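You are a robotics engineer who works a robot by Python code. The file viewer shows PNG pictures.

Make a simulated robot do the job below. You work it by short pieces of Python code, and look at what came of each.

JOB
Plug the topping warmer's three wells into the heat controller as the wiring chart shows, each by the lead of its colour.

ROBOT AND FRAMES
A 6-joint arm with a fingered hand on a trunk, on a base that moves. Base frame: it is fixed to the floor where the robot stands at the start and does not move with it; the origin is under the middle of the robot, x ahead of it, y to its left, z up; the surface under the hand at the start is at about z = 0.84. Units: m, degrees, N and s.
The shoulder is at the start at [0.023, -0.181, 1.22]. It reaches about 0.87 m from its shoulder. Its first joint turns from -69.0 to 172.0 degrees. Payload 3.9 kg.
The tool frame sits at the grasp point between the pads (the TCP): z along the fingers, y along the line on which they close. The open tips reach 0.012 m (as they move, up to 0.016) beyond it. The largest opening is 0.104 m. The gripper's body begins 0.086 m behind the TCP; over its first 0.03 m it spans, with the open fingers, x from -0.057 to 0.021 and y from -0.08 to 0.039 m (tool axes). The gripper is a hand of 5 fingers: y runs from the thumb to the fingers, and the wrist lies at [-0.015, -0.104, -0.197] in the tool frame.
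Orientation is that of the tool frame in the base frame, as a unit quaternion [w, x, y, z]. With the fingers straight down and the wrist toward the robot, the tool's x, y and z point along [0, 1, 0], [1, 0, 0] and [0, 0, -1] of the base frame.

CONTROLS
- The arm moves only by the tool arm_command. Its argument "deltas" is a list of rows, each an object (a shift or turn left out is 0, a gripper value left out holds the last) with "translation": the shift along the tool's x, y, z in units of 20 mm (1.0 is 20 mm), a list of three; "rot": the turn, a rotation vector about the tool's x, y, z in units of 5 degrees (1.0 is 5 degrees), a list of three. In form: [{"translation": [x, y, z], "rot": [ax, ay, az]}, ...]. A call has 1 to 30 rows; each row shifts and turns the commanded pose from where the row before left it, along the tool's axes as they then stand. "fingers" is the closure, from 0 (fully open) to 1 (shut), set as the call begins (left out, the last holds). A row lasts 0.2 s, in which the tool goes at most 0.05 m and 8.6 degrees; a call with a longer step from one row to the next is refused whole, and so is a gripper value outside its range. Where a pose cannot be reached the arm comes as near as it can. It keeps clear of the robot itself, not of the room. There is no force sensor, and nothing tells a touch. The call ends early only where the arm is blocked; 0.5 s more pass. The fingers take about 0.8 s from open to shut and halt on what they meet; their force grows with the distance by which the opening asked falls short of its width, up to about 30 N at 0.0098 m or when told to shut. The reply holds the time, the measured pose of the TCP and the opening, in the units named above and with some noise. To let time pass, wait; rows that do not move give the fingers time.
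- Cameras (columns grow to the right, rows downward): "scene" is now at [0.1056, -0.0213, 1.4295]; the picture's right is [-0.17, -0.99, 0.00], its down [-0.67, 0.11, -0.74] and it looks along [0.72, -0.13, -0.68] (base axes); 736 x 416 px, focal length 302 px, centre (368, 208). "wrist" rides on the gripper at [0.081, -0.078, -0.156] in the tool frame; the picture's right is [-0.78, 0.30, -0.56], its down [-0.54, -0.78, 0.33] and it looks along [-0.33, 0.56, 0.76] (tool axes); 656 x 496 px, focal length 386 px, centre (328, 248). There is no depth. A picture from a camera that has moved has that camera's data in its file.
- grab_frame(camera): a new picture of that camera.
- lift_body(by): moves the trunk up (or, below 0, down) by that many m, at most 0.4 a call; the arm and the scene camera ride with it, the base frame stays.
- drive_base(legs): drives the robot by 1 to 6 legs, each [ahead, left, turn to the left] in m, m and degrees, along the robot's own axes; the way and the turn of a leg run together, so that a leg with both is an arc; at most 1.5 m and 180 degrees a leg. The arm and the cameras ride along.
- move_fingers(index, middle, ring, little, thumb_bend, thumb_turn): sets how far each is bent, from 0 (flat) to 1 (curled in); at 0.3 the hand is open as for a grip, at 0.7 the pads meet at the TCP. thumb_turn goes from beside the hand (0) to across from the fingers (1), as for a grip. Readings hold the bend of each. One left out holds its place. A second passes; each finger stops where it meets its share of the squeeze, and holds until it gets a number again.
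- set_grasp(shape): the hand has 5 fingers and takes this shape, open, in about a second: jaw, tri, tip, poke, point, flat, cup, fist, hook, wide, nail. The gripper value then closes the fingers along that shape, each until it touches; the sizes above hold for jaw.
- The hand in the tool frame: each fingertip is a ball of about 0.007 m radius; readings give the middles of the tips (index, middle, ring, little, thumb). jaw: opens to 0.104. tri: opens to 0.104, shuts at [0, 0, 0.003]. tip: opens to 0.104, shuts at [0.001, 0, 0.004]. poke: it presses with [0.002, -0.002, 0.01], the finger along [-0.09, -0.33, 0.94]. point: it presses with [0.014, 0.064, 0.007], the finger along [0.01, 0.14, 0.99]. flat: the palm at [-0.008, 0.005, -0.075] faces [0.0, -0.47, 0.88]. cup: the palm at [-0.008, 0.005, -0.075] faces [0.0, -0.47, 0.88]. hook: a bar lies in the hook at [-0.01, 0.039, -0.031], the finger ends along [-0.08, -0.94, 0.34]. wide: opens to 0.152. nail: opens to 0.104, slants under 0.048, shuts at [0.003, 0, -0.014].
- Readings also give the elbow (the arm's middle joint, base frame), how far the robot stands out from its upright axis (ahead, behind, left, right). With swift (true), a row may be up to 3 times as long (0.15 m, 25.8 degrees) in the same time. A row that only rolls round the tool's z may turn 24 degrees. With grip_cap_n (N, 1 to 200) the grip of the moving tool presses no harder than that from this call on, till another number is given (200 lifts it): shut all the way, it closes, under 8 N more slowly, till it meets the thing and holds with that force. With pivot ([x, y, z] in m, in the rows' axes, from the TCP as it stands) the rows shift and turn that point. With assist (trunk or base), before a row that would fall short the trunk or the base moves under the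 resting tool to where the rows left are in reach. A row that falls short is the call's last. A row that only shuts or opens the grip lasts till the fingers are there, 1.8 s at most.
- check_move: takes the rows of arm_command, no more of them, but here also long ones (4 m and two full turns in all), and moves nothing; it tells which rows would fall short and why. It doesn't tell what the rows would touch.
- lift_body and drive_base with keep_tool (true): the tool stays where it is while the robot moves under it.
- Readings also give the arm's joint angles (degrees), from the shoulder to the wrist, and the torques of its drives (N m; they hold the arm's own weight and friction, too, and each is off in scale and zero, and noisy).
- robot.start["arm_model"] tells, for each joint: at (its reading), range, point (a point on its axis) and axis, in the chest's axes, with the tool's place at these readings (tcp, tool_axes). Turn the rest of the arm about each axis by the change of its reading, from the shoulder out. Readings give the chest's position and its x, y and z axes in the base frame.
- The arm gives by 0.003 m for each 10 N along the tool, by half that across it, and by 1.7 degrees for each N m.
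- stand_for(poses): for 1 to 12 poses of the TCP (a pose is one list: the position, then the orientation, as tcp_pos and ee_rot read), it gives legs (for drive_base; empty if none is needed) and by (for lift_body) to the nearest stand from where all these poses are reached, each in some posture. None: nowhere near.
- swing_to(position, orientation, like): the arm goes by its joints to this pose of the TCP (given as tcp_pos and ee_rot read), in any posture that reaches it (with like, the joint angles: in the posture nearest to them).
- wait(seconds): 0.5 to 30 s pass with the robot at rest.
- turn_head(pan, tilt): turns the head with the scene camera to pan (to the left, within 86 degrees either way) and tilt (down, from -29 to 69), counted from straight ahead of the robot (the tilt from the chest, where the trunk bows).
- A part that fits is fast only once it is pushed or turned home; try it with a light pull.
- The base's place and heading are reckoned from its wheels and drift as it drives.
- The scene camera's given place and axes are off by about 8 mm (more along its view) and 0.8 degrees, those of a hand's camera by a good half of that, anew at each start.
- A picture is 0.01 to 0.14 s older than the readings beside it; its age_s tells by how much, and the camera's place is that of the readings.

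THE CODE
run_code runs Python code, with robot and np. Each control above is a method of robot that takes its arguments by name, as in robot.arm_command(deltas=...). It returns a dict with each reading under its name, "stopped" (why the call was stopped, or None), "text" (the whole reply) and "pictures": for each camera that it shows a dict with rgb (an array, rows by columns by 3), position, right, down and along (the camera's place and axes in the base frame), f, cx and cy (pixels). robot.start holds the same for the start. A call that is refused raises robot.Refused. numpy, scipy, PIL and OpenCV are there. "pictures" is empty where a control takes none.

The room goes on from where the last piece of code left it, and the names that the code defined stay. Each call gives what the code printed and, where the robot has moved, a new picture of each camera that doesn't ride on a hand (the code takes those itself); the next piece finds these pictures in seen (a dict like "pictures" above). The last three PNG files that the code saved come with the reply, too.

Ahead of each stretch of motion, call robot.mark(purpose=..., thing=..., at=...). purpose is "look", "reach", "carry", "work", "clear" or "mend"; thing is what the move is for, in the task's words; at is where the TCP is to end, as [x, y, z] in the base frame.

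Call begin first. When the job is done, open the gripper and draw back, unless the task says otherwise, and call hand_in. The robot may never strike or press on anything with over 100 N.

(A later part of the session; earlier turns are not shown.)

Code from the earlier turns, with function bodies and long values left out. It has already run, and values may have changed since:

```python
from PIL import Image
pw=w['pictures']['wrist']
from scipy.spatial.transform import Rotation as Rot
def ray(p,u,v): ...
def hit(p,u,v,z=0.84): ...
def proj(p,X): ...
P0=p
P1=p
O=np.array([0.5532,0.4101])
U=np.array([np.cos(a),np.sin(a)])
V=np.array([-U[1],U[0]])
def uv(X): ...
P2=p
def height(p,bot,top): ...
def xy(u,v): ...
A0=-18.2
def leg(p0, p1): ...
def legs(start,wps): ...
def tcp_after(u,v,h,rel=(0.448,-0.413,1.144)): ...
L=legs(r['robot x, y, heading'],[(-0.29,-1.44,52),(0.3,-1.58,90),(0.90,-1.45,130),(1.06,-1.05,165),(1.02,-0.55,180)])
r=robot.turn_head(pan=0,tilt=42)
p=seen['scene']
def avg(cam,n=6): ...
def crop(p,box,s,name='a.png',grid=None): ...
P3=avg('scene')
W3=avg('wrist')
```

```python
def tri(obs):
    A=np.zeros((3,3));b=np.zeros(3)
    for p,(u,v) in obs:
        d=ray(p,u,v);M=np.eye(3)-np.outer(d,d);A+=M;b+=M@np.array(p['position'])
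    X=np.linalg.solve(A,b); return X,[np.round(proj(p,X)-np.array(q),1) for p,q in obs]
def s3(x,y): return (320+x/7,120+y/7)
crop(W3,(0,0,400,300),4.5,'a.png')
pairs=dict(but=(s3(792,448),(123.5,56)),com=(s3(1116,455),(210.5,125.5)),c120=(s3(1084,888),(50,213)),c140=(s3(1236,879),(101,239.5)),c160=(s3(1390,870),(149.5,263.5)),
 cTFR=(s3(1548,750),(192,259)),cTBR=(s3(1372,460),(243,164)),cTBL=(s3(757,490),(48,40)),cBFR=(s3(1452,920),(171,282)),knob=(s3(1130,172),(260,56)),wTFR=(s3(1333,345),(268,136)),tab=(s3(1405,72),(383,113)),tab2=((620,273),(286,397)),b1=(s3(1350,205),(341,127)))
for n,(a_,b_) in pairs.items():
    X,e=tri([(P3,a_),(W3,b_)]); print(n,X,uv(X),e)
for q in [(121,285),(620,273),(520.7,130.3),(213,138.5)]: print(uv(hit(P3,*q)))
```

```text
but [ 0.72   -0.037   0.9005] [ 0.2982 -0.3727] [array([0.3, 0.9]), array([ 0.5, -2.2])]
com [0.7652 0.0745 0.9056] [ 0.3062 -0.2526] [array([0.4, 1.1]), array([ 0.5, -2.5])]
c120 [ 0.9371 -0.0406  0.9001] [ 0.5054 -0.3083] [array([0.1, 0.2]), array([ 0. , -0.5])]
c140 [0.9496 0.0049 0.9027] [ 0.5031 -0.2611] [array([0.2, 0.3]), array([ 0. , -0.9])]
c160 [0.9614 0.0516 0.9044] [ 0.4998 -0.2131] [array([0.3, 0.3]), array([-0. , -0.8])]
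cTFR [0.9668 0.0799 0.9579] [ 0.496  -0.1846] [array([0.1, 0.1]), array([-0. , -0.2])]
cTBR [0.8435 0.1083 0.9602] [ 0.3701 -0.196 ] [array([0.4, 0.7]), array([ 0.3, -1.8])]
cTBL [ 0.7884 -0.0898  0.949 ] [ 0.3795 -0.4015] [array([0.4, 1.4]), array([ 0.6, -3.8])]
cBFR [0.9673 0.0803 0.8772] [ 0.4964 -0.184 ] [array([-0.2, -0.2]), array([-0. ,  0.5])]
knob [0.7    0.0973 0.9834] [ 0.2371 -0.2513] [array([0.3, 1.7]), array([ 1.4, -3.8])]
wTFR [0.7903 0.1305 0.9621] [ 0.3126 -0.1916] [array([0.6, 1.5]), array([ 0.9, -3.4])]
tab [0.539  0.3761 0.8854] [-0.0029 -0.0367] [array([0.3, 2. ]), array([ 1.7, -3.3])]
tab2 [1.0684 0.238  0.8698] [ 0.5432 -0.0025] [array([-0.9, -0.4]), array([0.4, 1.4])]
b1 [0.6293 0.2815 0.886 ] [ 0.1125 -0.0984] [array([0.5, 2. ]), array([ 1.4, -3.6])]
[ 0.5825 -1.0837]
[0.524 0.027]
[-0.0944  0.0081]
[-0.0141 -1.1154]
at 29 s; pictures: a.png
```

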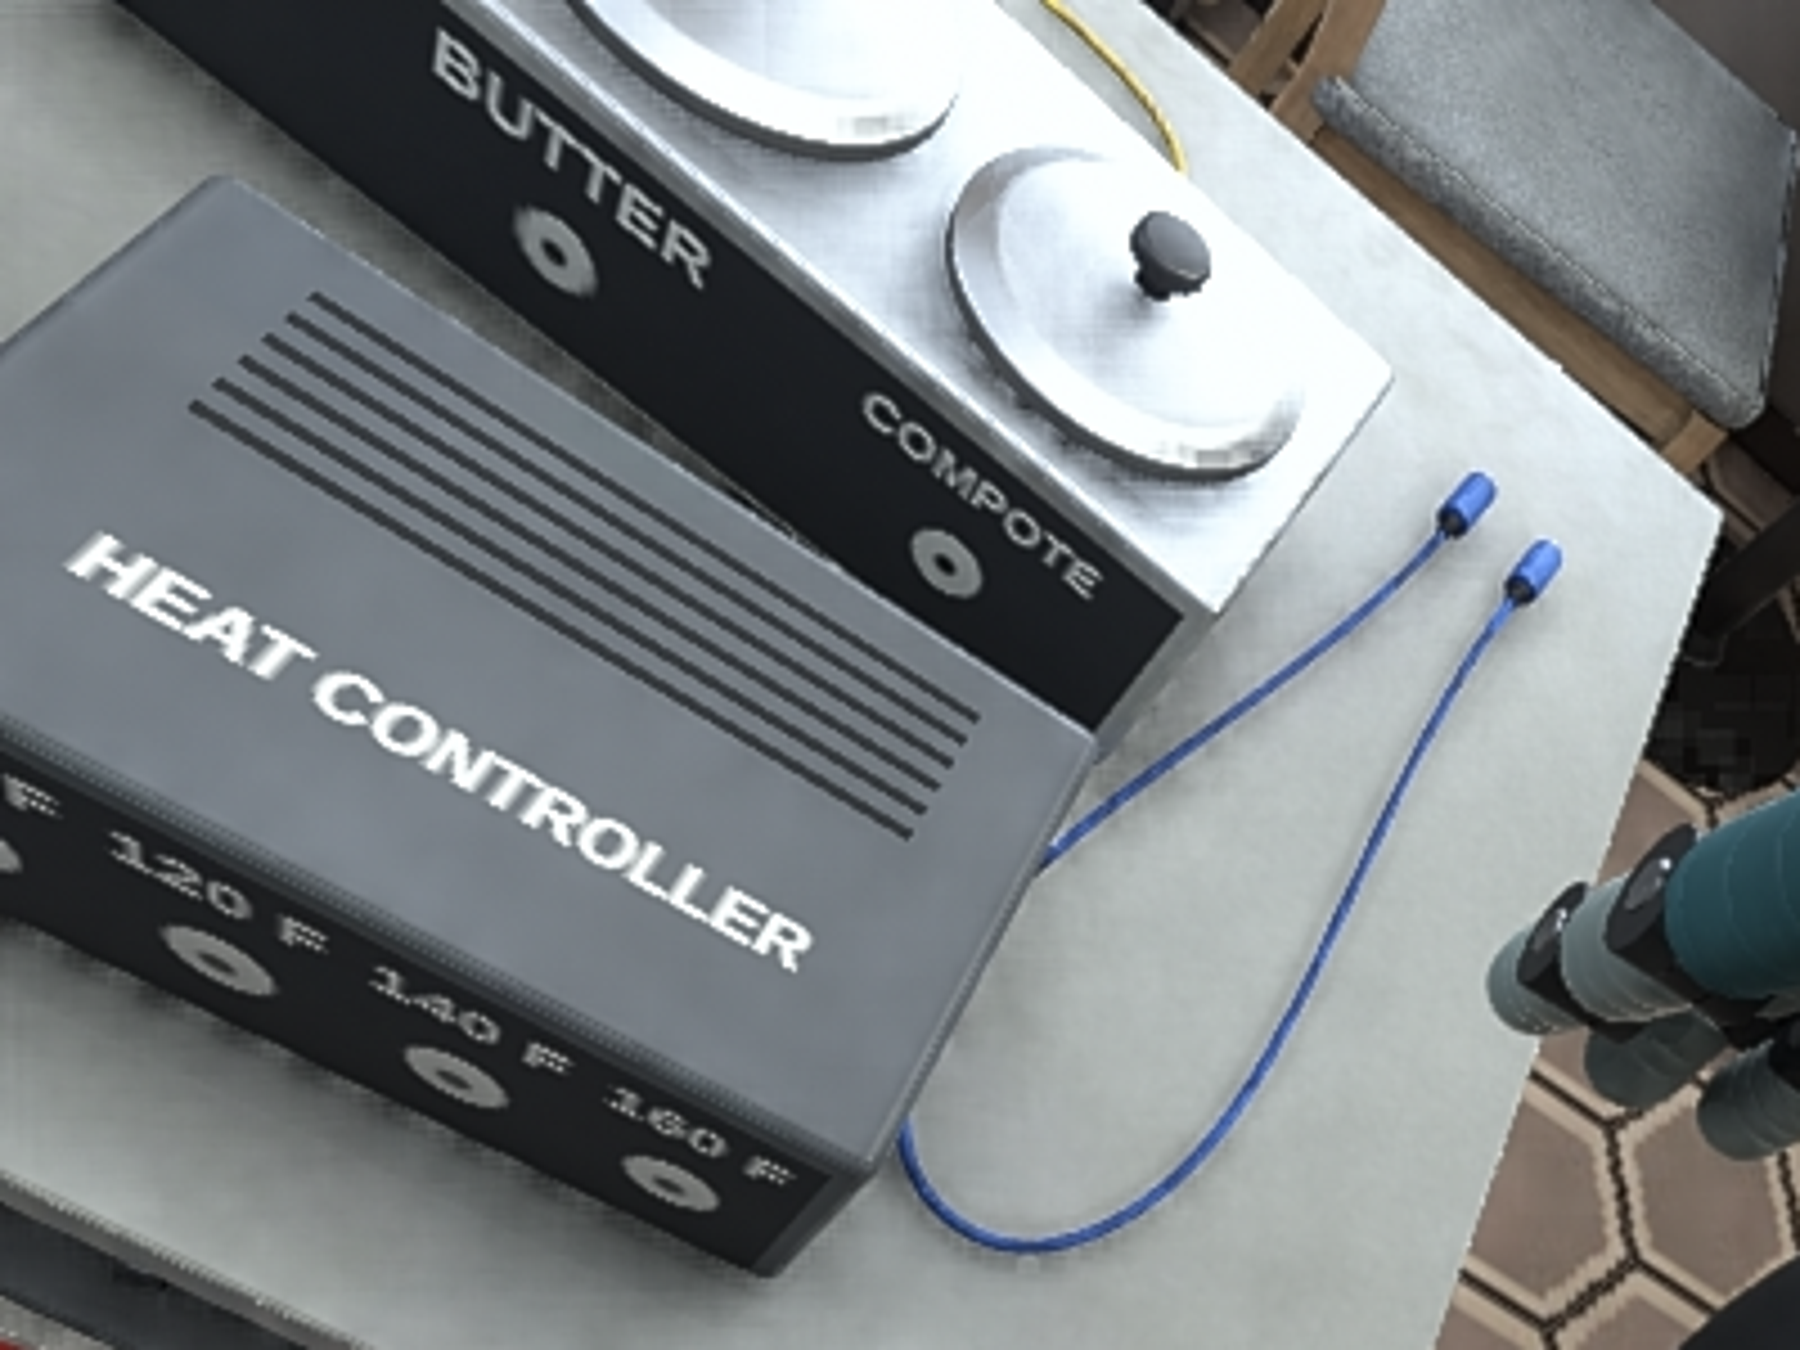

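```python
W0=pw
crop(W0,(0,20,400,330),4.5,'a.png')
crop(W3,(240,140,540,480),4.5,'b.png')
crop(P3,(600,80,736,230),8,'c.png')
```

```text
at 29 s; pictures: a.png, b.png, c.png
```

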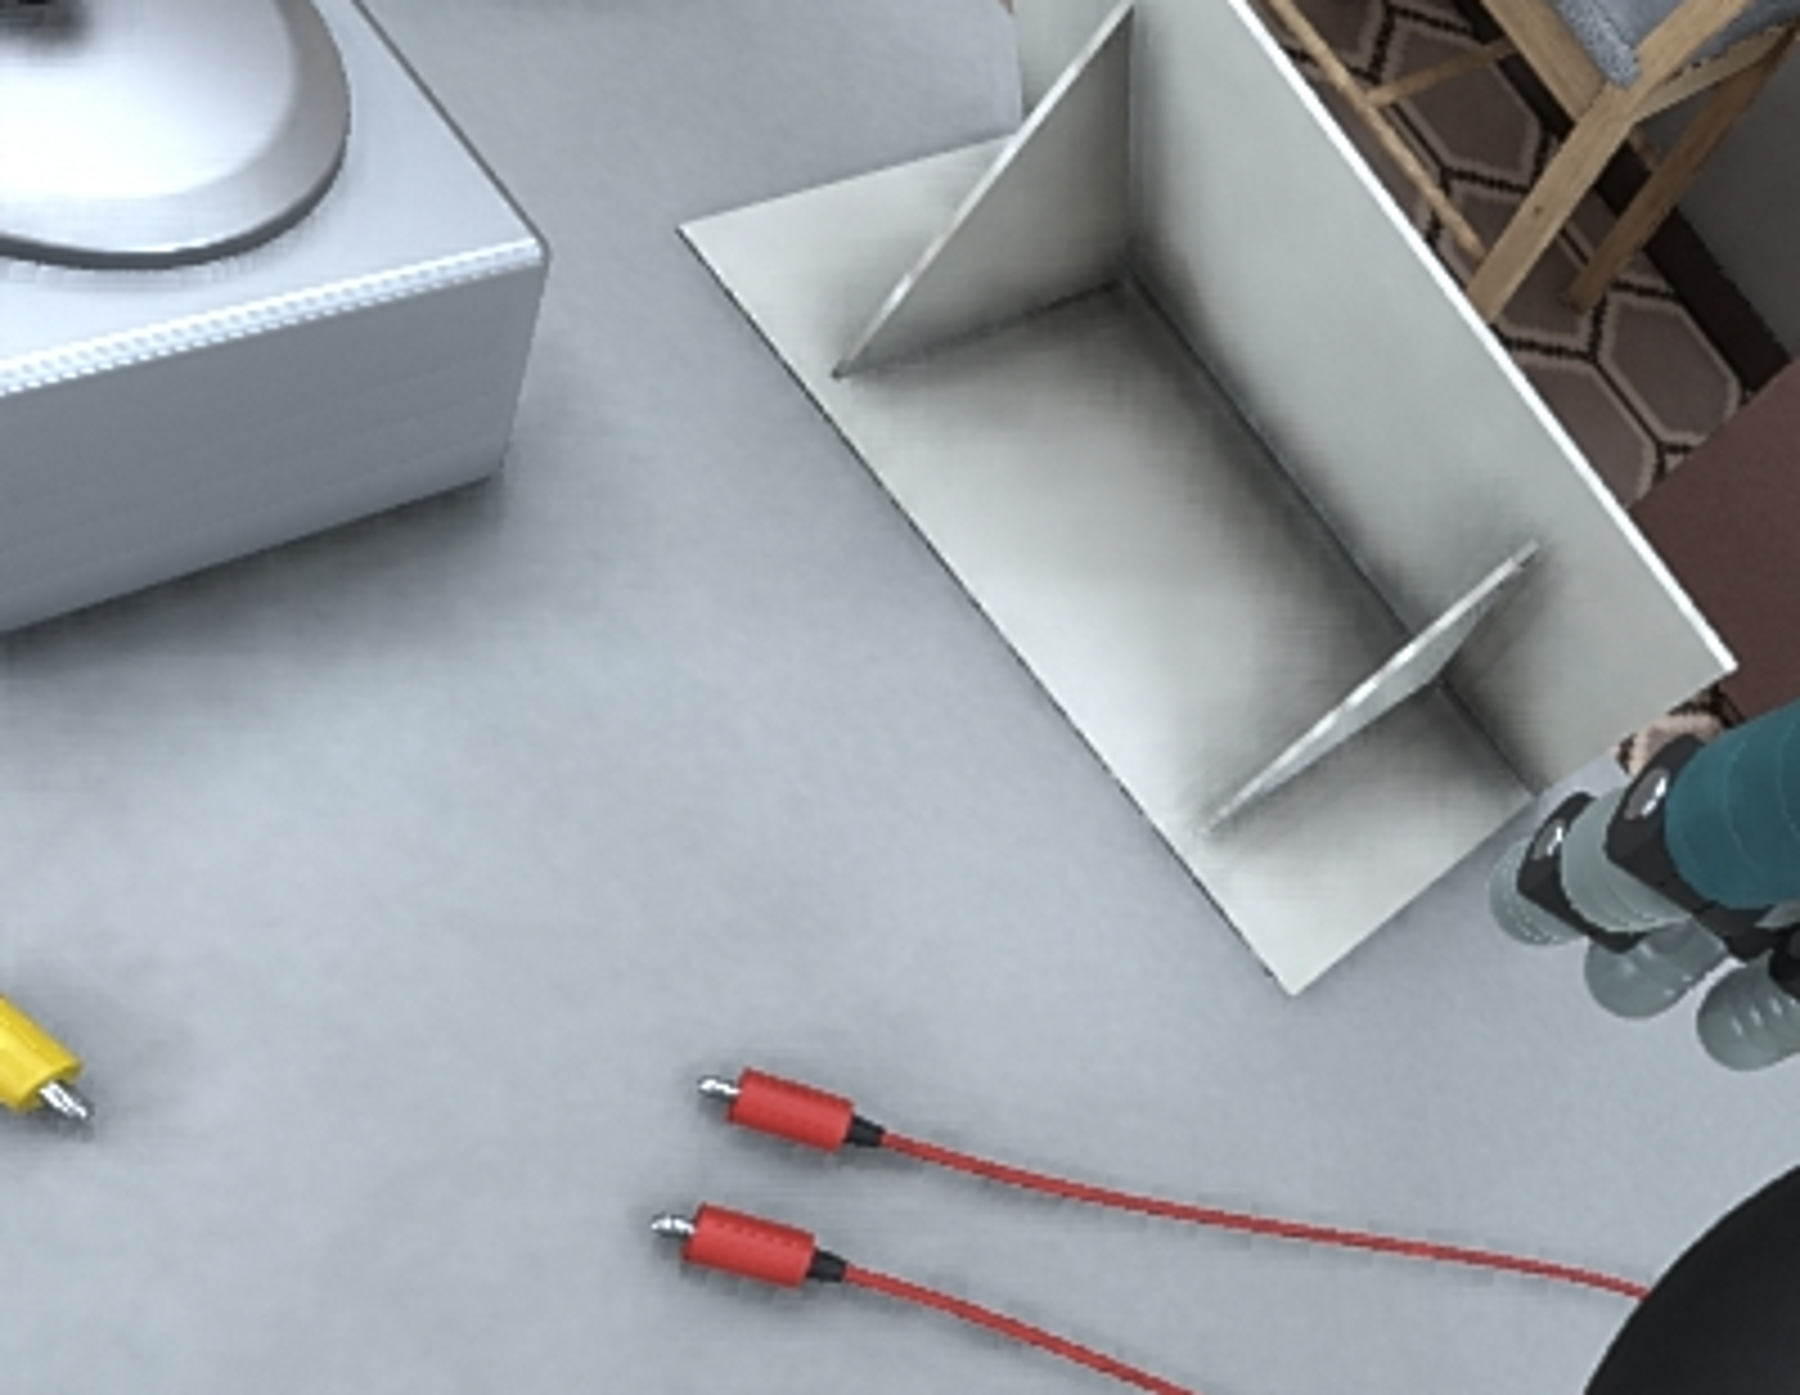

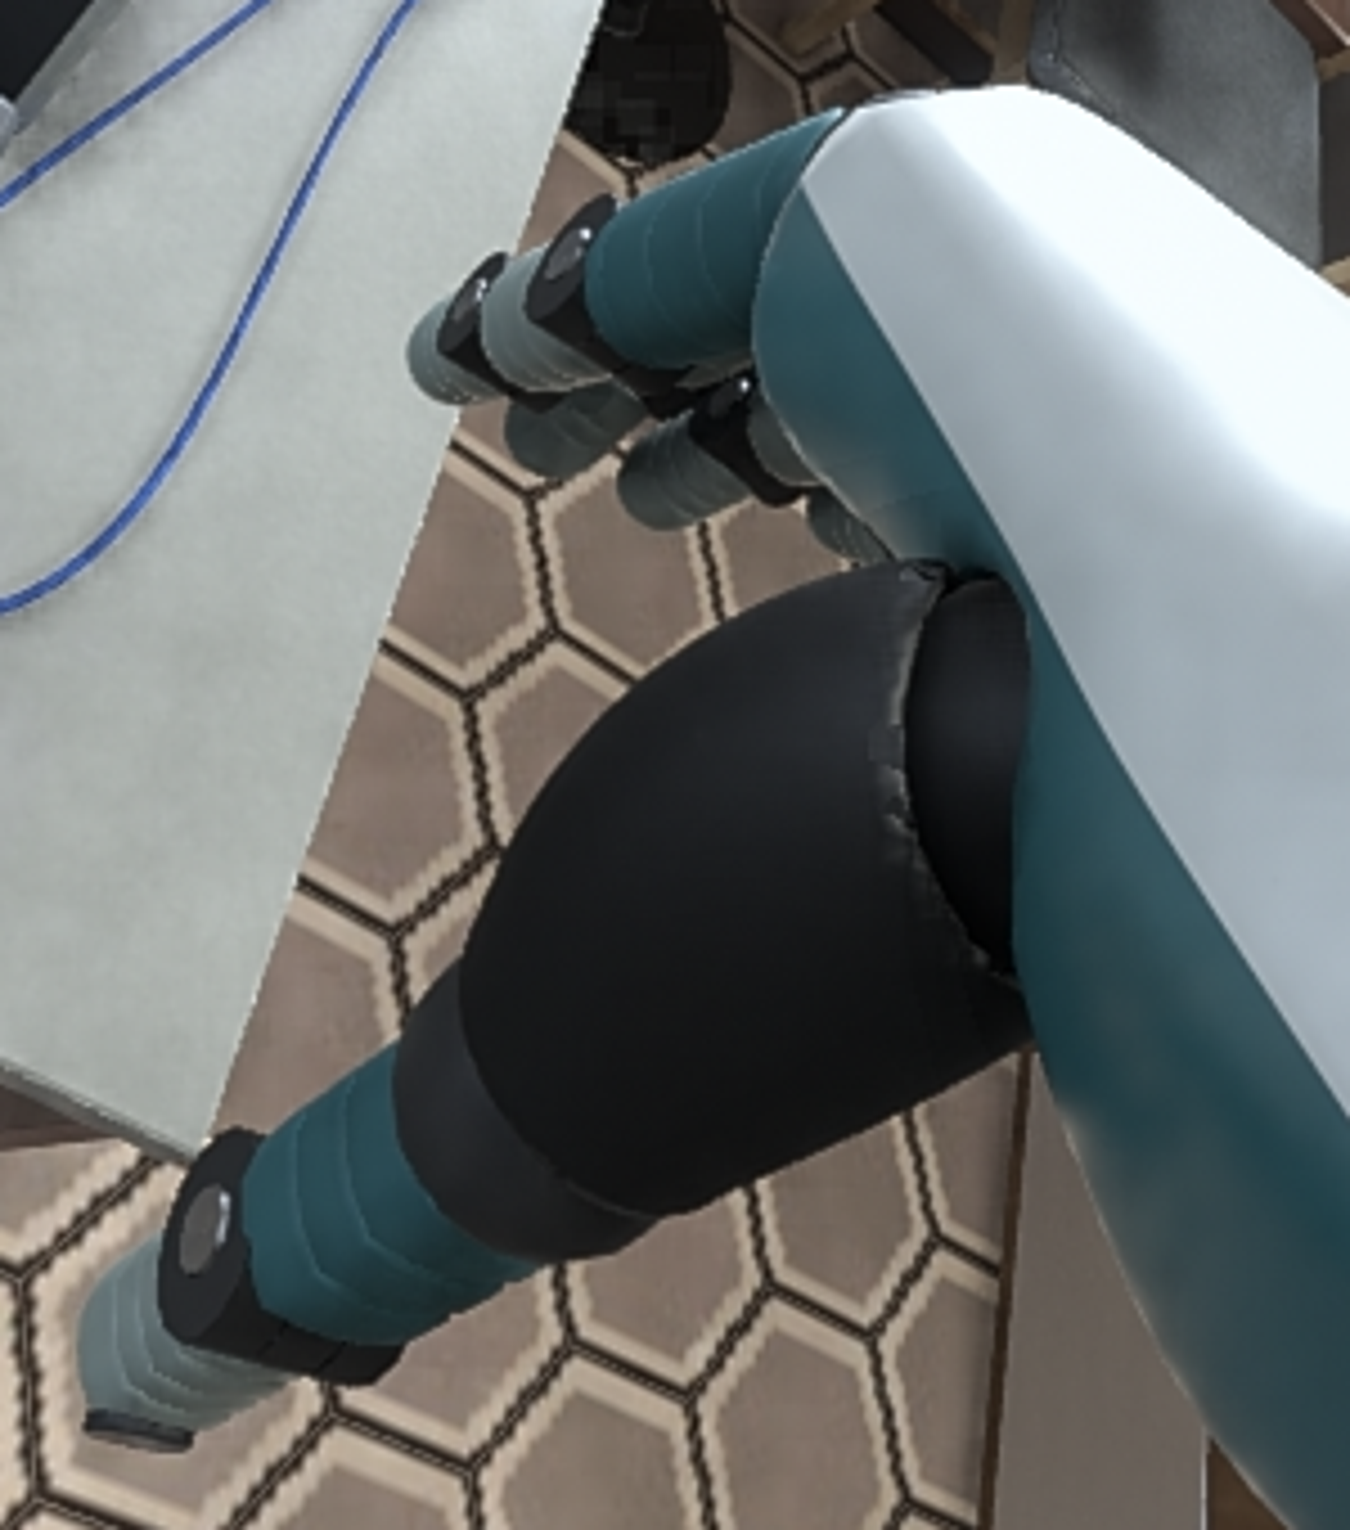

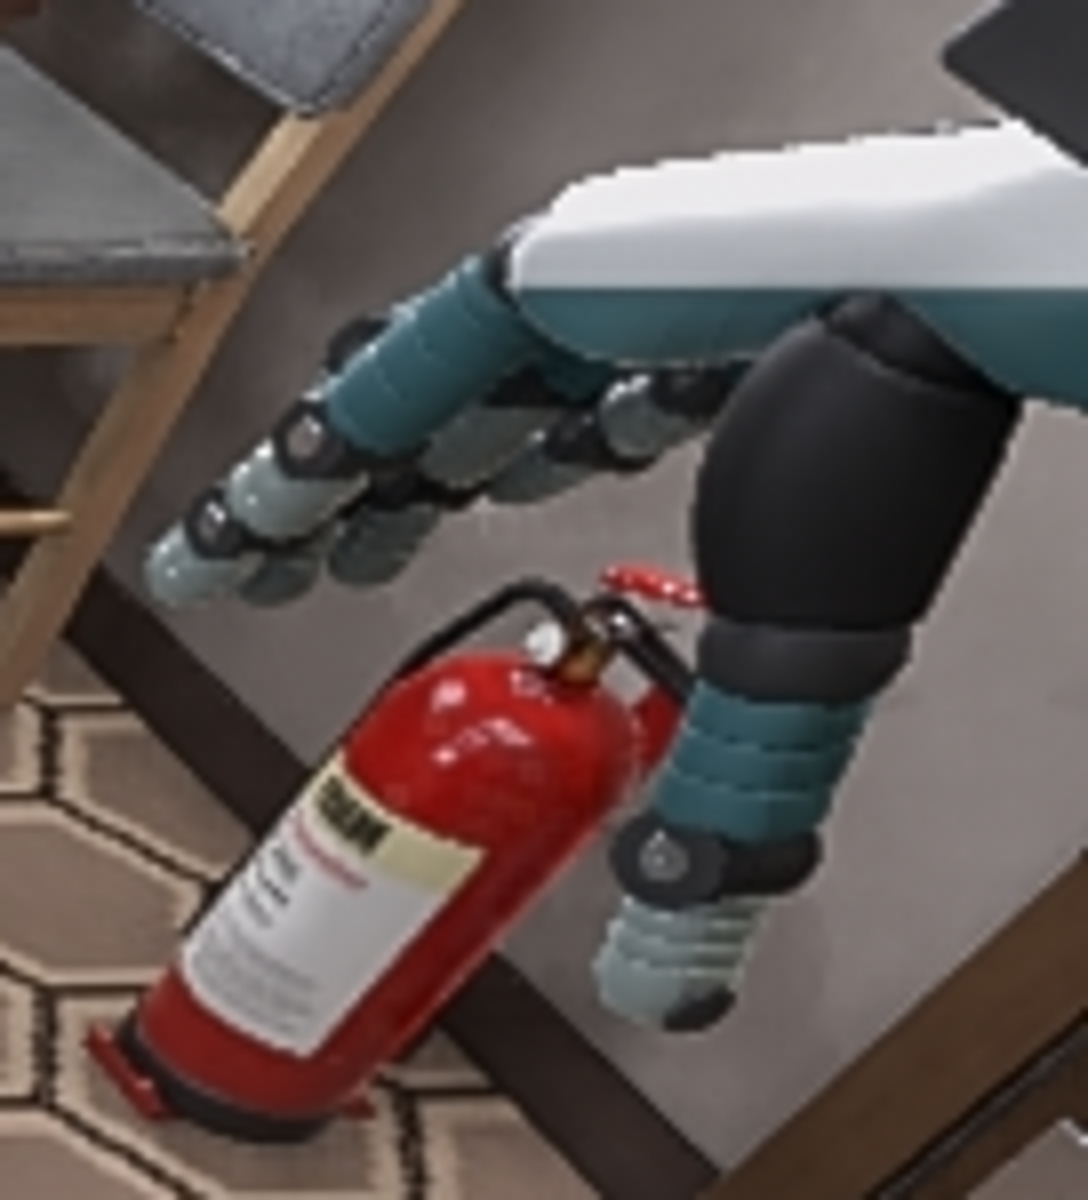

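```python
from scipy.optimize import least_squares
def q2R(q): return Rot.from_quat([q[1],q[2],q[3],q[0]]).as_matrix()
def R2q(R): q=Rot.from_matrix(R).as_quat(); return [float(q[3]),float(q[0]),float(q[1]),float(q[2])]
def camR(p):
    M=np.array([p['right'],p['down'],p['along']]).T; u,s,vt=np.linalg.svd(M); return u@vt
def Rz(a): return Rot.from_euler('z',a,degrees=True).as_matrix()
def corr(p,e,b=None):
    R=camR(p); t=np.array(p['position'])+R@e[:3]; R=R@Rot.from_rotvec(np.radians(e[3:6])).as_matrix()
    if b is not None:
        c=np.array([0.85,-0.15,0]); t=Rz(b[2])@(t-c)+c+np.array([b[0],b[1],0]); R=Rz(b[2])@R
    q=dict(p); q.update(position=t,right=R[:,0],down=R[:,1],along=R[:,2]); return q
c0=lambda x,y:(180+x/4,110+y/4)
cw0=lambda x,y:(x/4.5,20+y/4.5)
cw3=lambda x,y:(x/4.5,y/4.5)
cb3=lambda x,y:(150+x/6,150+y/6)
c8=lambda x,y:(230+x/8,120+y/8)
pics={'P0':(P0,'s','A'),'W0':(W0,'w','A'),'P1':(P1,'s','A'),'P2':(P2,'s','A'),'P3':(P3,'s','B'),'W3':(W3,'w','B')}
# names as seen from the working side: F front, B back, L left, R right, T top, D down
obs=[]
def add(pic,d,s=0.7):
    for k,v in d.items(): obs.append((pic,k,np.array(v,float),s))
add('P0',{'t.BRT':(139.8,292),'t.FRT':(252.8,149.3),'t.FLT':(581,174),'t.BLT':(698,373.5),'w.BRT':c8(92,695),'w.BLT':c8(1347,897),'w.FLT':c8(1412,585),'w.FRT':c8(297,432),'w.BRD':c8(172,885),'w.BLD':c8(1325,1095),
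 'c.BRT':c8(390,325),'c.BLT':c8(985,358),'c.FLT':c8(1030,160),'c.FRT':c8(497,137),'k2':c8(373,503),'k1':c8(752,560),'k0':c8(1160,618),
 'chBR':c0(845,322),'chBL':c0(1257,382),'chTR':c0(862,84),'chTL':c0(1333,125),'r1':c0(1184,528),'r2':c0(1223,571),'y1':c0(1002,661),'y2':c0(1006,718),'b2':c0(82,551),'b1':c0(134,566)})
add('W0',{'w.FLT':cw0(549,248),'w.FLD':cw0(499,476),'chBR':cw0(680,229),'chBL':cw0(1294,994),'chTL':cw0(1736,667),'r1':cw0(790,1110),'r2':cw0(748,1247)})
add('P1',{'t.BRT':(499,209),'t.FRT':(722,181),'b2':(567,222),'b1':(574,234.5)},1.2)
add('P2',{'t.FLT':(142,155),'r1':(111,290),'r2':(131,288),'y1':(97,371),'y2':(114,378),'chBL':(93,244)},1.2)
add('P3',{'t.FLT':(121,284),'t.FRT':(620,273),'t.BRT':s3(1405,72),'t.BLT':(213,138.5),'ws0':s3(475,441),'ws1':s3(792,448),'ws2':s3(1116,455),'cs0':s3(929,897),'cs1':s3(1084,888),'cs2':s3(1236,879),'cs3':s3(1390,870),
 'c.FRT':s3(1550,750),'c.BRT':s3(1373,459),'c.BLT':s3(755,490),'c.FLT':s3(848,795),'c.FLD':s3(815,966),'c.FRD':s3(1456,922),'w.FRT':s3(1335,345),'w.FLT':s3(298,328),'w.BRT':s3(1250,147),'k0':s3(482,161),'k1':s3(803,165),'k2':s3(1130,170),
 'y2':s3(149,196),'y1':s3(151,241),'b2':s3(1349,201),'chTL':cb3(566,122),'chTR':cb3(1403,128),'chFL':cb3(625,661),'chFR':cb3(1394,674)})
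add('W3',{'ws1':cw3(555,251),'ws2':cw3(946,565),'cs1':cw3(219,960),'cs2':cw3(455,1078),'cs3':cw3(670,1183),'c.FRT':cw3(868,1172),'c.BRT':cw3(1103,735),'c.BLT':cw3(218,171),'c.FRD':cw3(768,1282),'k2':cw3(1171,246),'w.FRT':cw3(1217,615),'w.BRT':cw3(1395,374),'t.BRT':cw3(1723,512),'b1':cw3(1469,500),'b2':cw3(1536,568),'t.FRT':(240+207/4.5,140+1152/4.5)})
def boxpt(b,z0,code):
    # b: front-face middle x,y, yaw of its outward normal, width, depth, height
    n=np.array([np.cos(np.radians(b[2])),np.sin(np.radians(b[2])),0]); rt=np.array([-n[1],n[0],0])
    return np.array([b[0],b[1],z0])-n*(b[4] if code[0]=='B' else 0)+rt*b[3]/2*(1 if code[1]=='R' else -1)+np.array([0,0,b[5] if code[2]=='T' else 0])
def facept(b,z0,s,h,out=0):
    n=np.array([np.cos(np.radians(b[2])),np.sin(np.radians(b[2])),0]); rt=np.array([-n[1],n[0],0])
    return np.array([b[0],b[1],z0+h])+rt*s+n*out
par={'es':np.zeros(6),'ew':np.zeros(6),'A':np.zeros(3),'z':np.array([0.85]),'t':np.array([*xy(0.56,-0.55),-20,1.1,0.6]),'w':np.array([*xy(0.3,-0.37),-22,0.38,0.14,0.09]),'c':np.array([*xy(0.5,-0.29),-15,0.22,0.13,0.1]),'ws':np.array([0.12,0.04]),'cs':np.array([0.048,0.04]),'k':np.array([0.13])}
for k in ['chBR','chBL','chFL','chFR','r1','r2','y1','y2','b1','b2']: par[k]=np.array([0.7,-0.3])
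for k in ['chTR','chTL']: par[k]=np.array([0.8,-0.4,1.0])
def point(P,k):
    z=P['z'][0]
    if k[:2]=='t.': return boxpt([*P['t'],0],z,k[2:])
    if k[:2] in('w.','c.'): return boxpt(P[k[0]],z,k[2:])
    if k[:2]=='ws': return facept(P['w'],z,(int(k[2])-1)*P['ws'][0],P['ws'][1])
    if k[:2]=='cs': return facept(P['c'],z,(int(k[2])-1.5)*P['cs'][0],P['cs'][1])
    if k[0]=='k': return facept(P['w'],z,(int(k[1])-1)*P['ws'][0],P['k'][0],-P['w'][4]/2)
    if len(P[k])==3: return P[k]
    return np.array([*P[k],z+(0.002 if k[0]=='c' else 0.008)])
def cam(P,name):
    p,t,b=pics[name]; return corr(p,P['e'+t],P[b] if b in P else None)
tipobs=[]
Rt=q2R(r['ee_rot']); T=np.array(r['tcp_pos']); ft=np.array(r['fingertips'])
ch=lambda x,y:(240+x/4.5,140+y/4.5); cc=lambda x,y:(600+x/8,80+y/8)
for i,q in {0:ch(455,357),1:ch(555,428),2:ch(667,482),4:ch(143,1360)}.items(): tipobs.append(('W3',T+Rt@ft[i],np.array(q),2.5))
for i,q in {0:cc(185,567),1:cc(278,568),2:cc(367,548),4:cc(655,965)}.items(): tipobs.append(('P3',T+Rt@ft[i],np.array(q),1.5))
def solve(par,extra=None,verbose=False):
    keys=list(par); sizes=[len(par[k]) for k in keys]; x0=np.concatenate([par[k] for k in keys])
    def un(x): return dict(zip(keys,np.split(x,np.cumsum(sizes)[:-1])))
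    def f(x):
        P=un(x); C={n:cam(P,n) for n in pics}; res=[(proj(C[n],point(P,k))-q)/s for n,k,q,s in obs]
        res+=[(proj(C[n],X)-q)/s for n,X,q,s in tipobs]
        res+=[P['es']/np.array([.004,.004,.008,.5,.5,.5]),P['ew']/np.array([.0025,.0025,.005,.3,.3,.3]),P['A']/np.array([.05,.05,4]),(P['z']-0.84)/0.02]
        if extra: res+=extra(P,C)
        return np.concatenate(res)
    s=least_squares(f,x0,loss='soft_l1',x_scale='jac'); P=un(s.x)
    sd=un(np.sqrt(np.diag(np.linalg.pinv(s.jac.T@s.jac))))
    if verbose:
        for n,k,q,sg in obs:
            e=proj(cam(P,n),point(P,k))-q
            if np.abs(e).max()>1.2: print(n,k,e.round(1))
        for n,X,q,sg in tipobs: print('tip',n,(proj(cam(P,n),X)-q).round(1))
    return P,sd
M,sd=solve(par,verbose=True)
for k in M: print(k,M[k],sd[k])
```

```text
P0 t.BRT [-1.2 -0.8]
P0 chBR [-1.4  2.1]
P0 chBL [-1.3 -0.4]
P0 chTL [-1.8 -0.4]
P0 r1 [-1.4 -1. ]
P0 r2 [-1.3 -1.1]
W0 w.FLT [0.4 2.5]
W0 w.FLD [-0.2  2. ]
W0 r1 [0.2 1.6]
W0 r2 [0.1 1.2]
P2 y1 [ 1.6 -0.9]
P2 y2 [ 1.6 -0.3]
P3 t.FRT [ 0.8 -1.9]
P3 chTL [ 1.8 -0. ]
W3 c.BLT [-0.2 -1.4]
W3 t.FRT [-1.8 -0.2]
tip W3 [-0.5 -1.1]
tip W3 [-1.7 -1.3]
tip W3 [-0.1 -0.3]
tip W3 [ 0.9 -1.1]
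tip P3 [1.4 0.6]
tip P3 [-0.5  0.6]
tip P3 [0.9 0.5]
tip P3 [1.6 1.4]
es [-0.0003  0.0013 -0.003  -0.4397 -0.6538  0.7107] [0.0017 0.0017 0.0012 0.1295 0.1185 0.0826]
ew [ 0.0005  0.0035  0.0021  0.0749  0.2027 -0.0813] [0.0009 0.0011 0.0019 0.2065 0.1818 0.1531]
A [-0.0313  0.0022  3.0283] [0.0055 0.0028 0.1306]
z [0.8408] [0.0028]
t [  0.9141  -0.2828 -15.7112   1.1134   0.5965] [0.0019 0.0016 0.15   0.0048 0.0031]
w [  0.7047  -0.0356 -19.8757   0.3864   0.1356   0.0916] [0.0027 0.0019 0.2306 0.0019 0.0014 0.0011]
c [  0.9361  -0.0158 -13.0341   0.2166   0.1372   0.0916] [0.0016 0.0016 0.2217 0.0013 0.0013 0.0012]
ws [0.1252 0.0363] [0.0008 0.0013]
cs [0.0503 0.0346] [0.0004 0.0016]
k [0.1228] [0.0011]
chBR [ 0.7504 -0.1978] [0.0031 0.0017]
chBL [ 0.6571 -0.4799] [0.0037 0.0018]
chFL [ 0.7887 -0.53  ] [0.0032 0.0021]
chFR [ 0.885  -0.2449] [0.0026 0.0021]
r1 [ 0.5296 -0.3749] [0.0042 0.002 ]
r2 [ 0.494  -0.3857] [0.0043 0.002 ]
y1 [ 0.4456 -0.2372] [0.0042 0.0023]
y2 [ 0.4094 -0.2302] [0.0043 0.0022]
b1 [0.5806 0.2725] [0.0035 0.0033]
b2 [0.5957 0.3069] [0.0035 0.0034]
chTR [ 0.7868 -0.2116  1.0269] [0.003  0.0019 0.0026]
chTL [ 0.6931 -0.4921  1.0286] [0.0034 0.0023 0.0025]
at 29 s; pictures: none, as the robot has not moved
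```

```python
import matplotlib; matplotlib.use('Agg')
```

```text
Traceback (most recent call last):
  File "code14", line 2, in <module>
    import matplotlib; matplotlib.use('Agg')
    ^^^^^^^^^^^^^^^^^
ModuleNotFoundError: No module named 'matplotlib'
at 29 s; pictures: none, as the robot has not moved
```

```python
from PIL import ImageDraw
def frame(b):
    n=np.array([np.cos(np.radians(b[2])),np.sin(np.radians(b[2])),0]); return n,np.array([-n[1],n[0],0])
nW,rW=frame(M['w']); nC,rC=frame(M['c']); nT,rT=frame(M['t'])
for i in range(3):
    S=point(M,'ws%d'%i); B=point(M,'c.BLT')
    t=((B-S)@nC)/(nW@nC); print(i,S,'gap',t,'lateral from c.BL',(S+t*nW-B)@rC)
for i in range(4):
    S=point(M,'cs%d'%i); print(i,S,'to edge',(point(M,'t.FLT')-S)@nT)
def tb(X): d=np.array([X[0],X[1],0])-np.array([*M['t'][:2],0]); return np.array([d@rT,-d@nT])   # right, depth
def px(X): a=tb(X); return (700+a[0]*1200,820-a[1]*1200)
def drawmap(extra=()):
    im=Image.new('RGB',(1400,1000),'white'); D=ImageDraw.Draw(im)
    for b in 'twc': D.polygon([px(point(M,b+'.'+k+'T')) for k in('FL','FR','BR','BL')],outline='black')
    D.polygon([px(point(M,k)) for k in('chFL','chFR','chBR','chBL')],outline='gray'); D.line([px(point(M,'chTL')),px(point(M,'chTR'))],fill='gray')
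    for k in ['ws0','ws1','ws2','cs0','cs1','cs2','cs3','k0','k1','k2','r1','r2','y1','y2','b1','b2']:
        x,y=px(point(M,k)); D.ellipse([x-5,y-5,x+5,y+5],outline='black'); D.text((x+6,y),k,fill='black')
    for pts,c in extra: D.line([px(q) for q in pts],fill=c,width=3)
    im.save('map.png')
C0=cam(M,'P0'); CW3=cam(M,'W3')
yel=[hit(C0,*c0(*q),.843) for q in [(1040,662),(960,658),(850,650),(700,628),(580,605),(480,598),(400,612),(350,655),(360,705),(430,738),(550,742),(700,730),(850,718),(965,716),(1048,721)]]
red=[hit(C0,*c0(*q),.843) for q in [(1155,538),(1215,517),(1300,480),(1400,422),(1480,378),(1560,362),(1630,385),(1648,425),(1600,468),(1480,497),(1350,533),(1255,560),(1193,583)]]
blu=[hit(CW3,*cw3(*q),.843) for q in [(1545,550),(1510,610),(1420,750),(1330,930),(1240,1110),(1140,1210),(1030,1247),(940,1210),(903,1130)]]
blu2=[hit(CW3,*cw3(*q),.843) for q in [(1480,482),(1440,540),(1340,630),(1200,740),(1045,865)]]
drawmap([(yel,'orange'),(red,'red'),(blu,'blue'),(blu2,'blue')])
for n,c in(('y',yel),('r',red)): print(n,np.linalg.norm(np.diff(c,axis=0),axis=1).sum())
print(tb(r['robot x, y, heading']))
for k in ['ws0','ws1','ws2','cs0','cs1','cs2','cs3','r1','r2','y1','y2','b1','b2','chTR','chBR']: print(k,tb(point(M,k)))
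```

```text
0 [ 0.6622 -0.1533  0.8772] gap 0.09941477356240742 lateral from c.BL -0.09926173537171139
1 [ 0.7047 -0.0356  0.8772] gap 0.08439576197770042 lateral from c.BL 0.02681629770072984
2 [0.7473 0.0821 0.8772] gap 0.06937675039299342 lateral from c.BL 0.15289433077317105
0 [ 0.9191 -0.0894  0.8755] to edge 0.047597848102573274
1 [ 0.9304 -0.0404  0.8755] to edge 0.04994832442564954
2 [0.9418 0.0087 0.8755] to edge 0.05229880074872575
3 [0.9531 0.0577 0.8755] to edge 0.05464927707180207
y 0.8423647050980337
r 0.8284843934771036
[-0.0065 -0.4704]
ws0 [0.0565 0.2776]
ws1 [0.1813 0.2685]
ws2 [0.3062 0.2594]
cs0 [0.1876 0.0476]
cs1 [0.2378 0.0499]
cs2 [0.2881 0.0523]
cs3 [0.3384 0.0546]
r1 [-0.1928  0.3452]
r2 [-0.2128  0.3765]
y1 [-0.0829  0.4634]
y2 [-0.086   0.5001]
b1 [0.4443 0.4715]
b2 [0.4815 0.4662]
chTR [0.0341 0.1419]
chBR [0.0375 0.1806]
at 29 s; pictures: map.png
```

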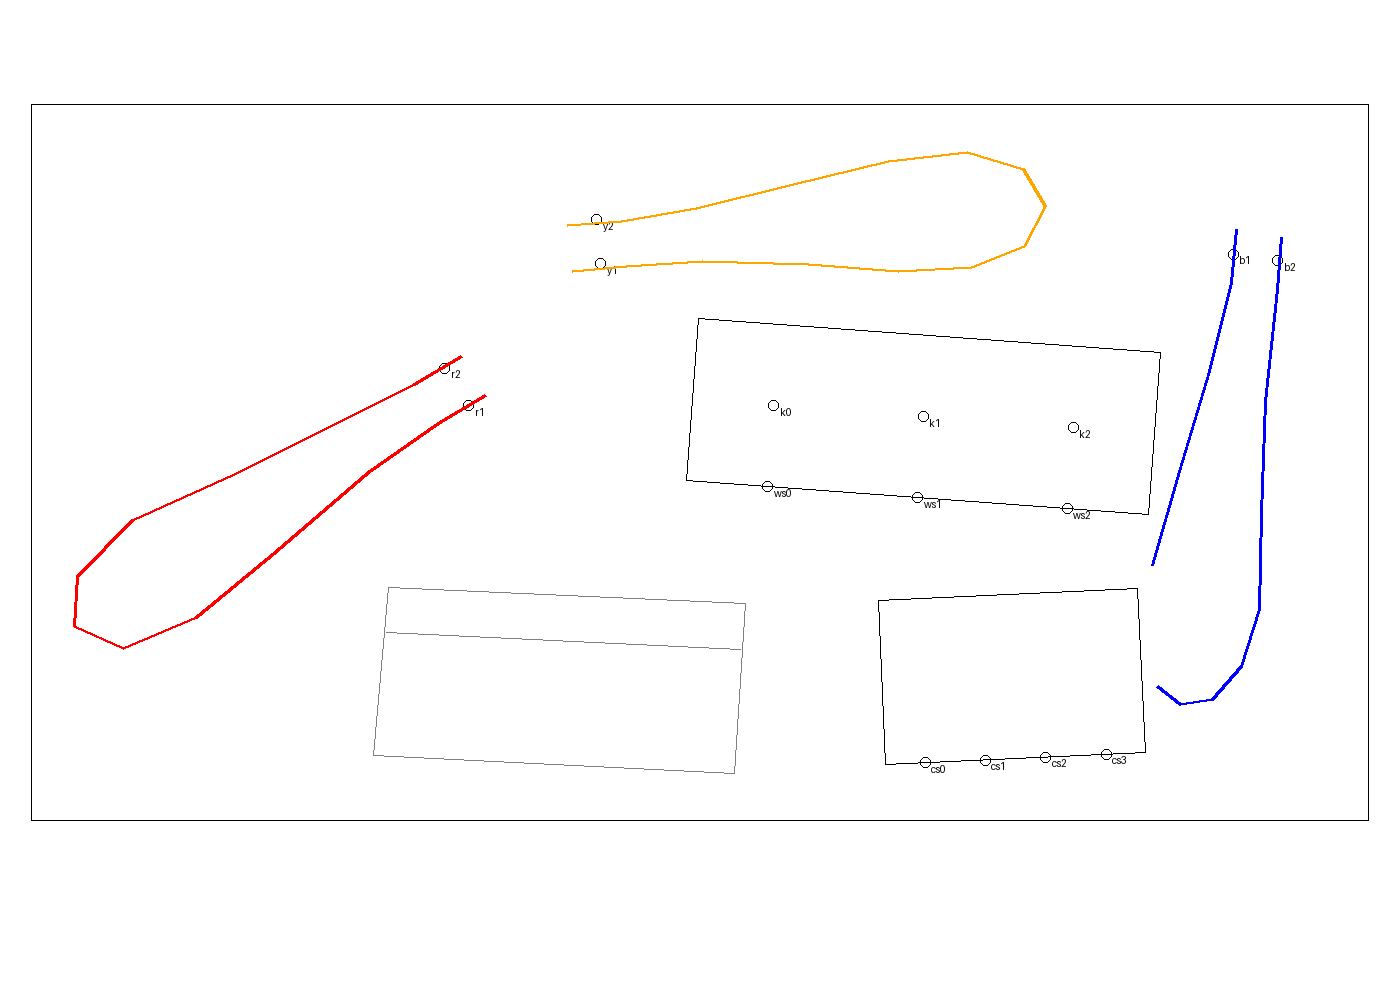

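```python
AM=robot.start['arm_model']; JP=np.array(AM['point']); JA=np.array(AM['axis']); J0=np.array(AM['at']); JR=np.array(AM['range'])
TA=np.array(AM['tool_axes']).T; u_,s_,v_=np.linalg.svd(TA); TA=u_@v_
IDX=[0,1,3,4,5,6]
def fk(q):
    R=np.eye(3); t=np.zeros(3); pts=[]
    for i in range(7):
        pts.append(R@JP[i]+t)
        if i==2: continue
        Ri=Rot.from_rotvec(JA[i]/np.linalg.norm(JA[i])*np.radians(q[i]-J0[i])).as_matrix()
        t=t+R@(JP[i]-Ri@JP[i]); R=R@Ri
    return R@np.array(AM['tcp'])+t,R@TA,np.array(pts)
def ik(X,R,chest,q0):
    cp,cR=chest; Xc=cR.T@(X-cp); Rc=cR.T@R
    def full(x): q=np.zeros(7); q[IDX]=x; return q
    def f(x):
        t,Q,_=fk(full(x)); return np.r_[(t-Xc)*1000,Rot.from_matrix(Q@Rc.T).as_rotvec()*200]
    lo,hi=JR[IDX,0],JR[IDX,1]
    s=least_squares(f,np.clip(np.array(q0)[IDX],lo+.1,hi-.1),bounds=(lo,hi),max_nfev=60)
    q=full(s.x); return q,np.linalg.norm(s.fun),(cR@fk(q)[2].T).T+cp
def chest_of(r): return np.array(r['chest position']),np.array(r['chest axes']).T
def T2B(a,z=0): return np.array([*M['t'][:2],0])+rT*a[0]-nT*a[1]+np.array([0,0,z])
def chest_at(rr,dd,head=0,dz=0):
    h=M['t'][2]+180+head; c=T2B((rr,dd)); R=Rz(h)
    return c+R@np.array([-0.0168,-0.002,1.2211+dz]),R@np.array(robot.start['chest axes']).T
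def pinvec(psi): # psi: clockwise from the counter's depth direction
    return -nT*np.cos(np.radians(psi))+rT*np.sin(np.radians(psi))
def ori(pin,pitch=0,roll=0,mode='B'):
    z=np.array([0,0,-1.]); x=np.array(pin,float)*(-1 if mode=='B' else 1); x=x/np.linalg.norm(x); y=np.cross(z,x); y/=np.linalg.norm(y); z=np.cross(x,y); R=np.array([x,y,z]).T
    # roll>0 lays the hand flatter (fingers up); pitch>0 leans the hand back, away from the pin
    return R@Rot.from_euler('x',-roll,degrees=True).as_matrix()@Rot.from_euler('y',pitch*(-1 if mode=='B' else 1),degrees=True).as_matrix()
Rb=ori(pinvec(0),10,25); print([np.round(Rb@v,3) for v in np.eye(3)], pinvec(0), rT)
print(fk(r['joint angles'])[0],chest_of(r)[1].T@(np.array(r['tcp_pos'])-chest_of(r)[0]))
print(np.linalg.norm(JP[3]-JP[1]),np.linalg.norm(JP[5]-JP[3]),np.linalg.norm(JP[6]-JP[5]))
tg={'redpick':(point(M,'r1'),ori(pinvec(60),10)),'redpick2':(point(M,'r2'),ori(pinvec(60),10)),'syrup':(point(M,'ws0')+nW*.03,ori(-nW,10,25)),'butter':(point(M,'ws1')+nW*.03,ori(-nW,10,25)),'compote':(point(M,'ws2')+nW*.03,ori(-nW,10,25)),
'c100':(point(M,'cs0')+nC*.04,ori(-nC,10,20)),'c160':(point(M,'cs3')+nC*.04,ori(-nC,10,20)),'bluepick':(point(M,'b2'),ori(pinvec(5),10)),'yelA':(point(M,'y2'),ori(pinvec(-93),0,0,'A'))}
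def test(st,names=None):
    print('stand',st)
    for k,(X,R) in tg.items():
        if names and k not in names: continue
        q,e,pts=ik(X,R,chest_at(*st),[20,40,0,70,60,-60,0])
        print(' %-9s e=%5.1f'%(k,e),q.round(0),'elbow',tb(pts[3]).round(2),pts[3][2].round(2),'wrist',tb(pts[5]).round(2),pts[5][2].round(2))
for st in [(0.0,-0.32,0,0.1),(0.15,-0.32,0,0.1),(0.1,-0.32,25,0.1),(0.1,-0.32,25,0.0)]: test(st)
```

```text
[array([ 0.928, -0.337, -0.157]), array([-0.245, -0.872,  0.423]), array([-0.28 , -0.354, -0.893])] [-0.9626  0.2708  0.    ] [0.2708 0.9626 0.    ]
[ 0.4658 -0.4057 -0.0497] [ 0.4668 -0.4097 -0.0529]
0.33225004138449704 0.3162703274099548 0.055030627835778875
stand (0.0, -0.32, 0, 0.1)
 redpick   e= 97.9 [ 63. -23.   0.   6.  22. -23. -39.] elbow [ 0.05 -0.02] 1.19 wrist [-0.02  0.23] 1.02
 redpick2  e=117.5 [ 62. -23.   0.   7.  28. -21. -45.] elbow [ 0.05 -0.02] 1.19 wrist [-0.02  0.23] 1.02
 syrup     e=  0.0 [ 35.   3.   0.  65.  63. -83. -88.] elbow [ 0.19 -0.1 ] 1.06 wrist [0.23 0.22] 1.01
 butter    e=  0.0 [ 37.  17.   0.  58.  76. -88. -95.] elbow [ 0.27 -0.09] 1.08 wrist [0.36 0.21] 1.01
 compote   e=  5.3 [  55.   26.    0.   22.   77.  -93. -117.] elbow [ 0.32 -0.05] 1.16 wrist [0.48 0.19] 1.02
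 c100      e=  0.0 [ -8.  37.   0. 114.  91. -77. -83.] elbow [ 0.38 -0.32] 1.06 wrist [ 0.36 -0.  ] 1.02
 c160      e=  0.0 [  -4.   55.    0.   90.  113.  -81. -103.] elbow [ 0.45 -0.29] 1.13 wrist [0.51 0.  ] 1.02
 bluepick  e=170.1 [  63.   22.    0.   19.   46.  -55. -118.] elbow [ 0.3  -0.02] 1.19 wrist [0.46 0.23] 1.08
 yelA      e=128.1 [ 62. -21.   0.   2. -53. -17.  55.] elbow [ 0.06 -0.02] 1.19 wrist [-0.01  0.25] 1.06
stand (0.15, -0.32, 0, 0.1)
 redpick   e=159.9 [  60.  -23.    0.    2.  161.    6. -172.] elbow [ 0.2  -0.02] 1.18 wrist [0.03 0.17] 1.01
 redpick2  e=184.3 [  61.  -23.    0.    2.  161.    5. -172.] elbow [ 0.2  -0.02] 1.19 wrist [0.03 0.18] 1.02
 syrup     e=  0.0 [ 37. -15.   0.  59.  48. -74. -87.] elbow [ 0.25 -0.09] 1.07 wrist [0.23 0.22] 1.01
 butter    e=  0.0 [ 33.  -0.   0.  69.  60. -82. -86.] elbow [ 0.33 -0.11] 1.05 wrist [0.36 0.21] 1.01
 compote   e=  0.0 [ 34.  15.   0.  65.  75. -87. -91.] elbow [ 0.41 -0.11] 1.06 wrist [0.48 0.2 ] 1.01
 c100      e=  0.0 [ -6.  -2.   0. 120.  56. -97. -80.] elbow [ 0.32 -0.32] 0.99 wrist [ 0.36 -0.  ] 1.02
 c160      e=  0.0 [ -7.  36.   0. 112.  91. -78. -83.] elbow [ 0.53 -0.31] 1.05 wrist [0.51 0.  ] 1.02
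 bluepick  e=129.5 [  64.   12.    0.   18.   43.  -55. -111.] elbow [0.4 0. ] 1.19 wrist [0.51 0.27] 1.07
 yelA      e=198.4 [ 62. -23.   0.   9.   2. -16.   5.] elbow [ 0.2  -0.02] 1.19 wrist [0.14 0.25] 1.05
stand (0.1, -0.32, 25, 0.1)
 redpick   e= 36.3 [ 61. -18.   0.   2. -47. -27.  39.] elbow [ 0.04 -0.01] 1.18 wrist [-0.12  0.21] 1.05
 redpick2  e= 65.0 [ 62. -17.   0.   2. -49. -24.  41.] elbow [ 0.04 -0.01] 1.18 wrist [-0.12  0.22] 1.05
 syrup     e=  0.0 [ 15.  20.   0.  89.  72. -64. -69.] elbow [ 0.32 -0.09] 1.02 wrist [0.23 0.22] 1.01
 butter    e=  0.0 [  5.  41.   0.  89.  97. -58. -78.] elbow [ 0.43 -0.09] 1.07 wrist [0.36 0.21] 1.01
 compote   e=  0.0 [ -1.  57.   0.  77. 123. -61. -98.] elbow [ 0.5  -0.09] 1.14 wrist [0.48 0.2 ] 1.01
 c100      e=  0.0 [-44.  66.   0. 130.  99. -20. -76.] elbow [ 0.56 -0.16] 1.21 wrist [ 0.36 -0.  ] 1.02
 c160      e= 39.7 [ -45.   81.    0.   94.  164.  -49. -134.] elbow [ 0.56 -0.11] 1.26 wrist [0.51 0.04] 0.99
 bluepick  e= 99.5 [  52.   43.    0.   21.   62.  -62. -113.] elbow [0.37 0.05] 1.19 wrist [0.51 0.31] 1.07
 yelA      e= 95.6 [ 63.  -5.   0.   3. -44. -23.  60.] elbow [0.1  0.04] 1.18 wrist [-0.01  0.3 ] 1.06
stand (0.1, -0.32, 25, 0.0)
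 redpick   e=  7.4 [ 71. -20.   0.   4. -34. -41.  28.] elbow [ 0.02 -0.  ] 1.13 wrist [-0.15  0.24] 1.05
 redpick2  e= 35.3 [ 71. -19.   0.   4. -36. -36.  29.] elbow [0.03 0.  ] 1.13 wrist [-0.14  0.24] 1.04
 syrup     e=  0.0 [ 17.  25.   0. 104.  70. -69. -53.] elbow [ 0.34 -0.07] 0.94 wrist [0.23 0.22] 1.01
 butter    e=  0.0 [  3.  55.   0. 104. 102. -53. -64.] elbow [ 0.48 -0.08] 1.03 wrist [0.36 0.21] 1.01
 compote   e=  0.0 [-13.  80.   0.  89. 147. -50. -99.] elbow [ 0.54 -0.08] 1.15 wrist [0.48 0.2 ] 1.01
 c100      e= 39.1 [ -39.  103.    0.  134.  164.   -4. -111.] elbow [ 0.52 -0.02] 1.25 wrist [0.32 0.02] 1.01
 c160      e= 98.5 [ -37.   88.    0.   90.  164.  -66. -122.] elbow [ 0.55 -0.07] 1.19 wrist [0.5  0.12] 0.95
 bluepick  e= 77.3 [  62.   46.    0.   21.   57.  -73. -109.] elbow [0.38 0.07] 1.13 wrist [0.53 0.34] 1.06
 yelA      e= 65.0 [ 71.  -6.   0.   5. -32. -33.  47.] elbow [0.09 0.05] 1.13 wrist [-0.02  0.32] 1.04
at 29 s; pictures: none, as the robot has not moved
```

```python
def pose(X,R): return [*map(float,X),*R2q(R)]
for k,(X,R) in tg.items():
    s=robot.stand_for(poses=[pose(X,R)]); print(k,s['text'] if isinstance(s,dict) else s)
print(s)
def rows_to(X0,R0,X1,R1,n=1):
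    rv=Rot.from_matrix(R0.T@R1).as_rotvec(); rows=[]; Rc=R0
    for i in range(n):
        rows.append({'translation':list(map(float,Rc.T@(X1-X0)/n/0.02)),'rot':list(map(float,np.degrees(rv)/n/5))}); Rc=Rc@Rot.from_rotvec(rv/n).as_matrix()
    return rows
for k in ['redpick','yelA','syrup','butter','compote']:
    c=robot.check_move(deltas=rows_to(np.array(r['tcp_pos']),q2R(r['ee_rot']),*tg[k],4)); print(k,c['text'])
```

```text
redpick legs: [[0.15, 0.15, 0.0], [0.0, 0.0, 15.0]]
by: -0.1
redpick2 legs: [[0.15, 0.15, 0.0], [0.0, 0.0, 15.0]]
by: -0.2
syrup legs: [[0.15, 0.0, 0.0]]
by: -0.1
butter legs: [[0.15, -0.075, 0.0]]
by: -0.1
compote legs: [[0.15, -0.15, 0.0]]
by: -0.1
c100 legs: []
by: 0.0
c160 legs: []
by: -0.2
bluepick legs: [[0.225, -0.75, 0.0], [0.0, 0.0, 60.0]]
by: -0.3
yelA legs: [[0.15, 0.0, 0.0], [0.0, 0.0, 60.0]]
by: -0.2
{'stopped': None, 'text': 'legs: [[0.15, 0.0, 0.0], [0.0, 0.0, 60.0]]\nby: -0.2', 'legs': [[0.15, 0.0, 0.0], [0.0, 0.0, 60.0]], 'by': -0.2, 'pictures': {}}
redpick would fall short: row 1, 2, 3, 4 (row 1: joint 5 at its end (1 is at the shoulder); short by 0.11 m and 5.0 degrees; no clear posture reaches the last pose from here; it does with the base 0.318 m ahead and 0.318 to the left; with assist the robot looks for a place from which the rows are in reach)
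fingertips at the last pose, as now bent (base frame): [[0.475, -0.395, 0.845], [0.47, -0.379, 0.847], [0.466, -0.364, 0.854], [0.465, -0.352, 0.875], [0.587, -0.361, 0.847]]
yelA would fall short: row 1, 3, 4 (row 1: joint 5 at its end (1 is at the shoulder); short by 0.111 m and 1.0 degrees; no clear posture reaches the last pose from here; it does with the base 0.212 m ahead and 0.212 to the left and the trunk moved by -0.15; with assist the robot looks for a place from which the rows are in reach)
fingertips at the last pose, as now bent (base frame): [[0.351, -0.225, 0.846], [0.354, -0.208, 0.845], [0.358, -0.191, 0.849], [0.363, -0.177, 0.868], [0.467, -0.244, 0.847]]
syrup would fall short: row 4 (row 4: the arm is stretched; short by 0.051 m and 8.0 degrees; the last pose is in reach with the trunk moved by -0.1 m; with assist the robot looks for a place from which the rows are in reach)
fingertips at the last pose, as now bent (base frame): [[0.677, -0.217, 0.899], [0.661, -0.212, 0.901], [0.647, -0.203, 0.907], [0.64, -0.189, 0.926], [0.708, -0.115, 0.851]]
butter would fall short: row 4 (row 4: the arm is stretched; short by 0.059 m and 11.0 degrees; the last pose is in reach with the trunk moved by -0.25 m; with assist the robot looks for a place from which the rows are in reach)
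fingertips at the last pose, as now bent (base frame): [[0.719, -0.1, 0.899], [0.703, -0.094, 0.901], [0.689, -0.086, 0.908], [0.682, -0.072, 0.926], [0.75, 0.003, 0.852]]
compote would fall short: row 4 (row 4: the arm is stretched; short by 0.083 m and 19.0 degrees; the last pose is in reach with the trunk moved by -0.25 m; with assist the robot looks for a place from which the rows are in reach)
fingertips at the last pose, as now bent (base frame): [[0.762, 0.018, 0.899], [0.746, 0.024, 0.902], [0.731, 0.032, 0.908], [0.724, 0.046, 0.926], [0.792, 0.121, 0.852]]
at 29 s; pictures: scene
```

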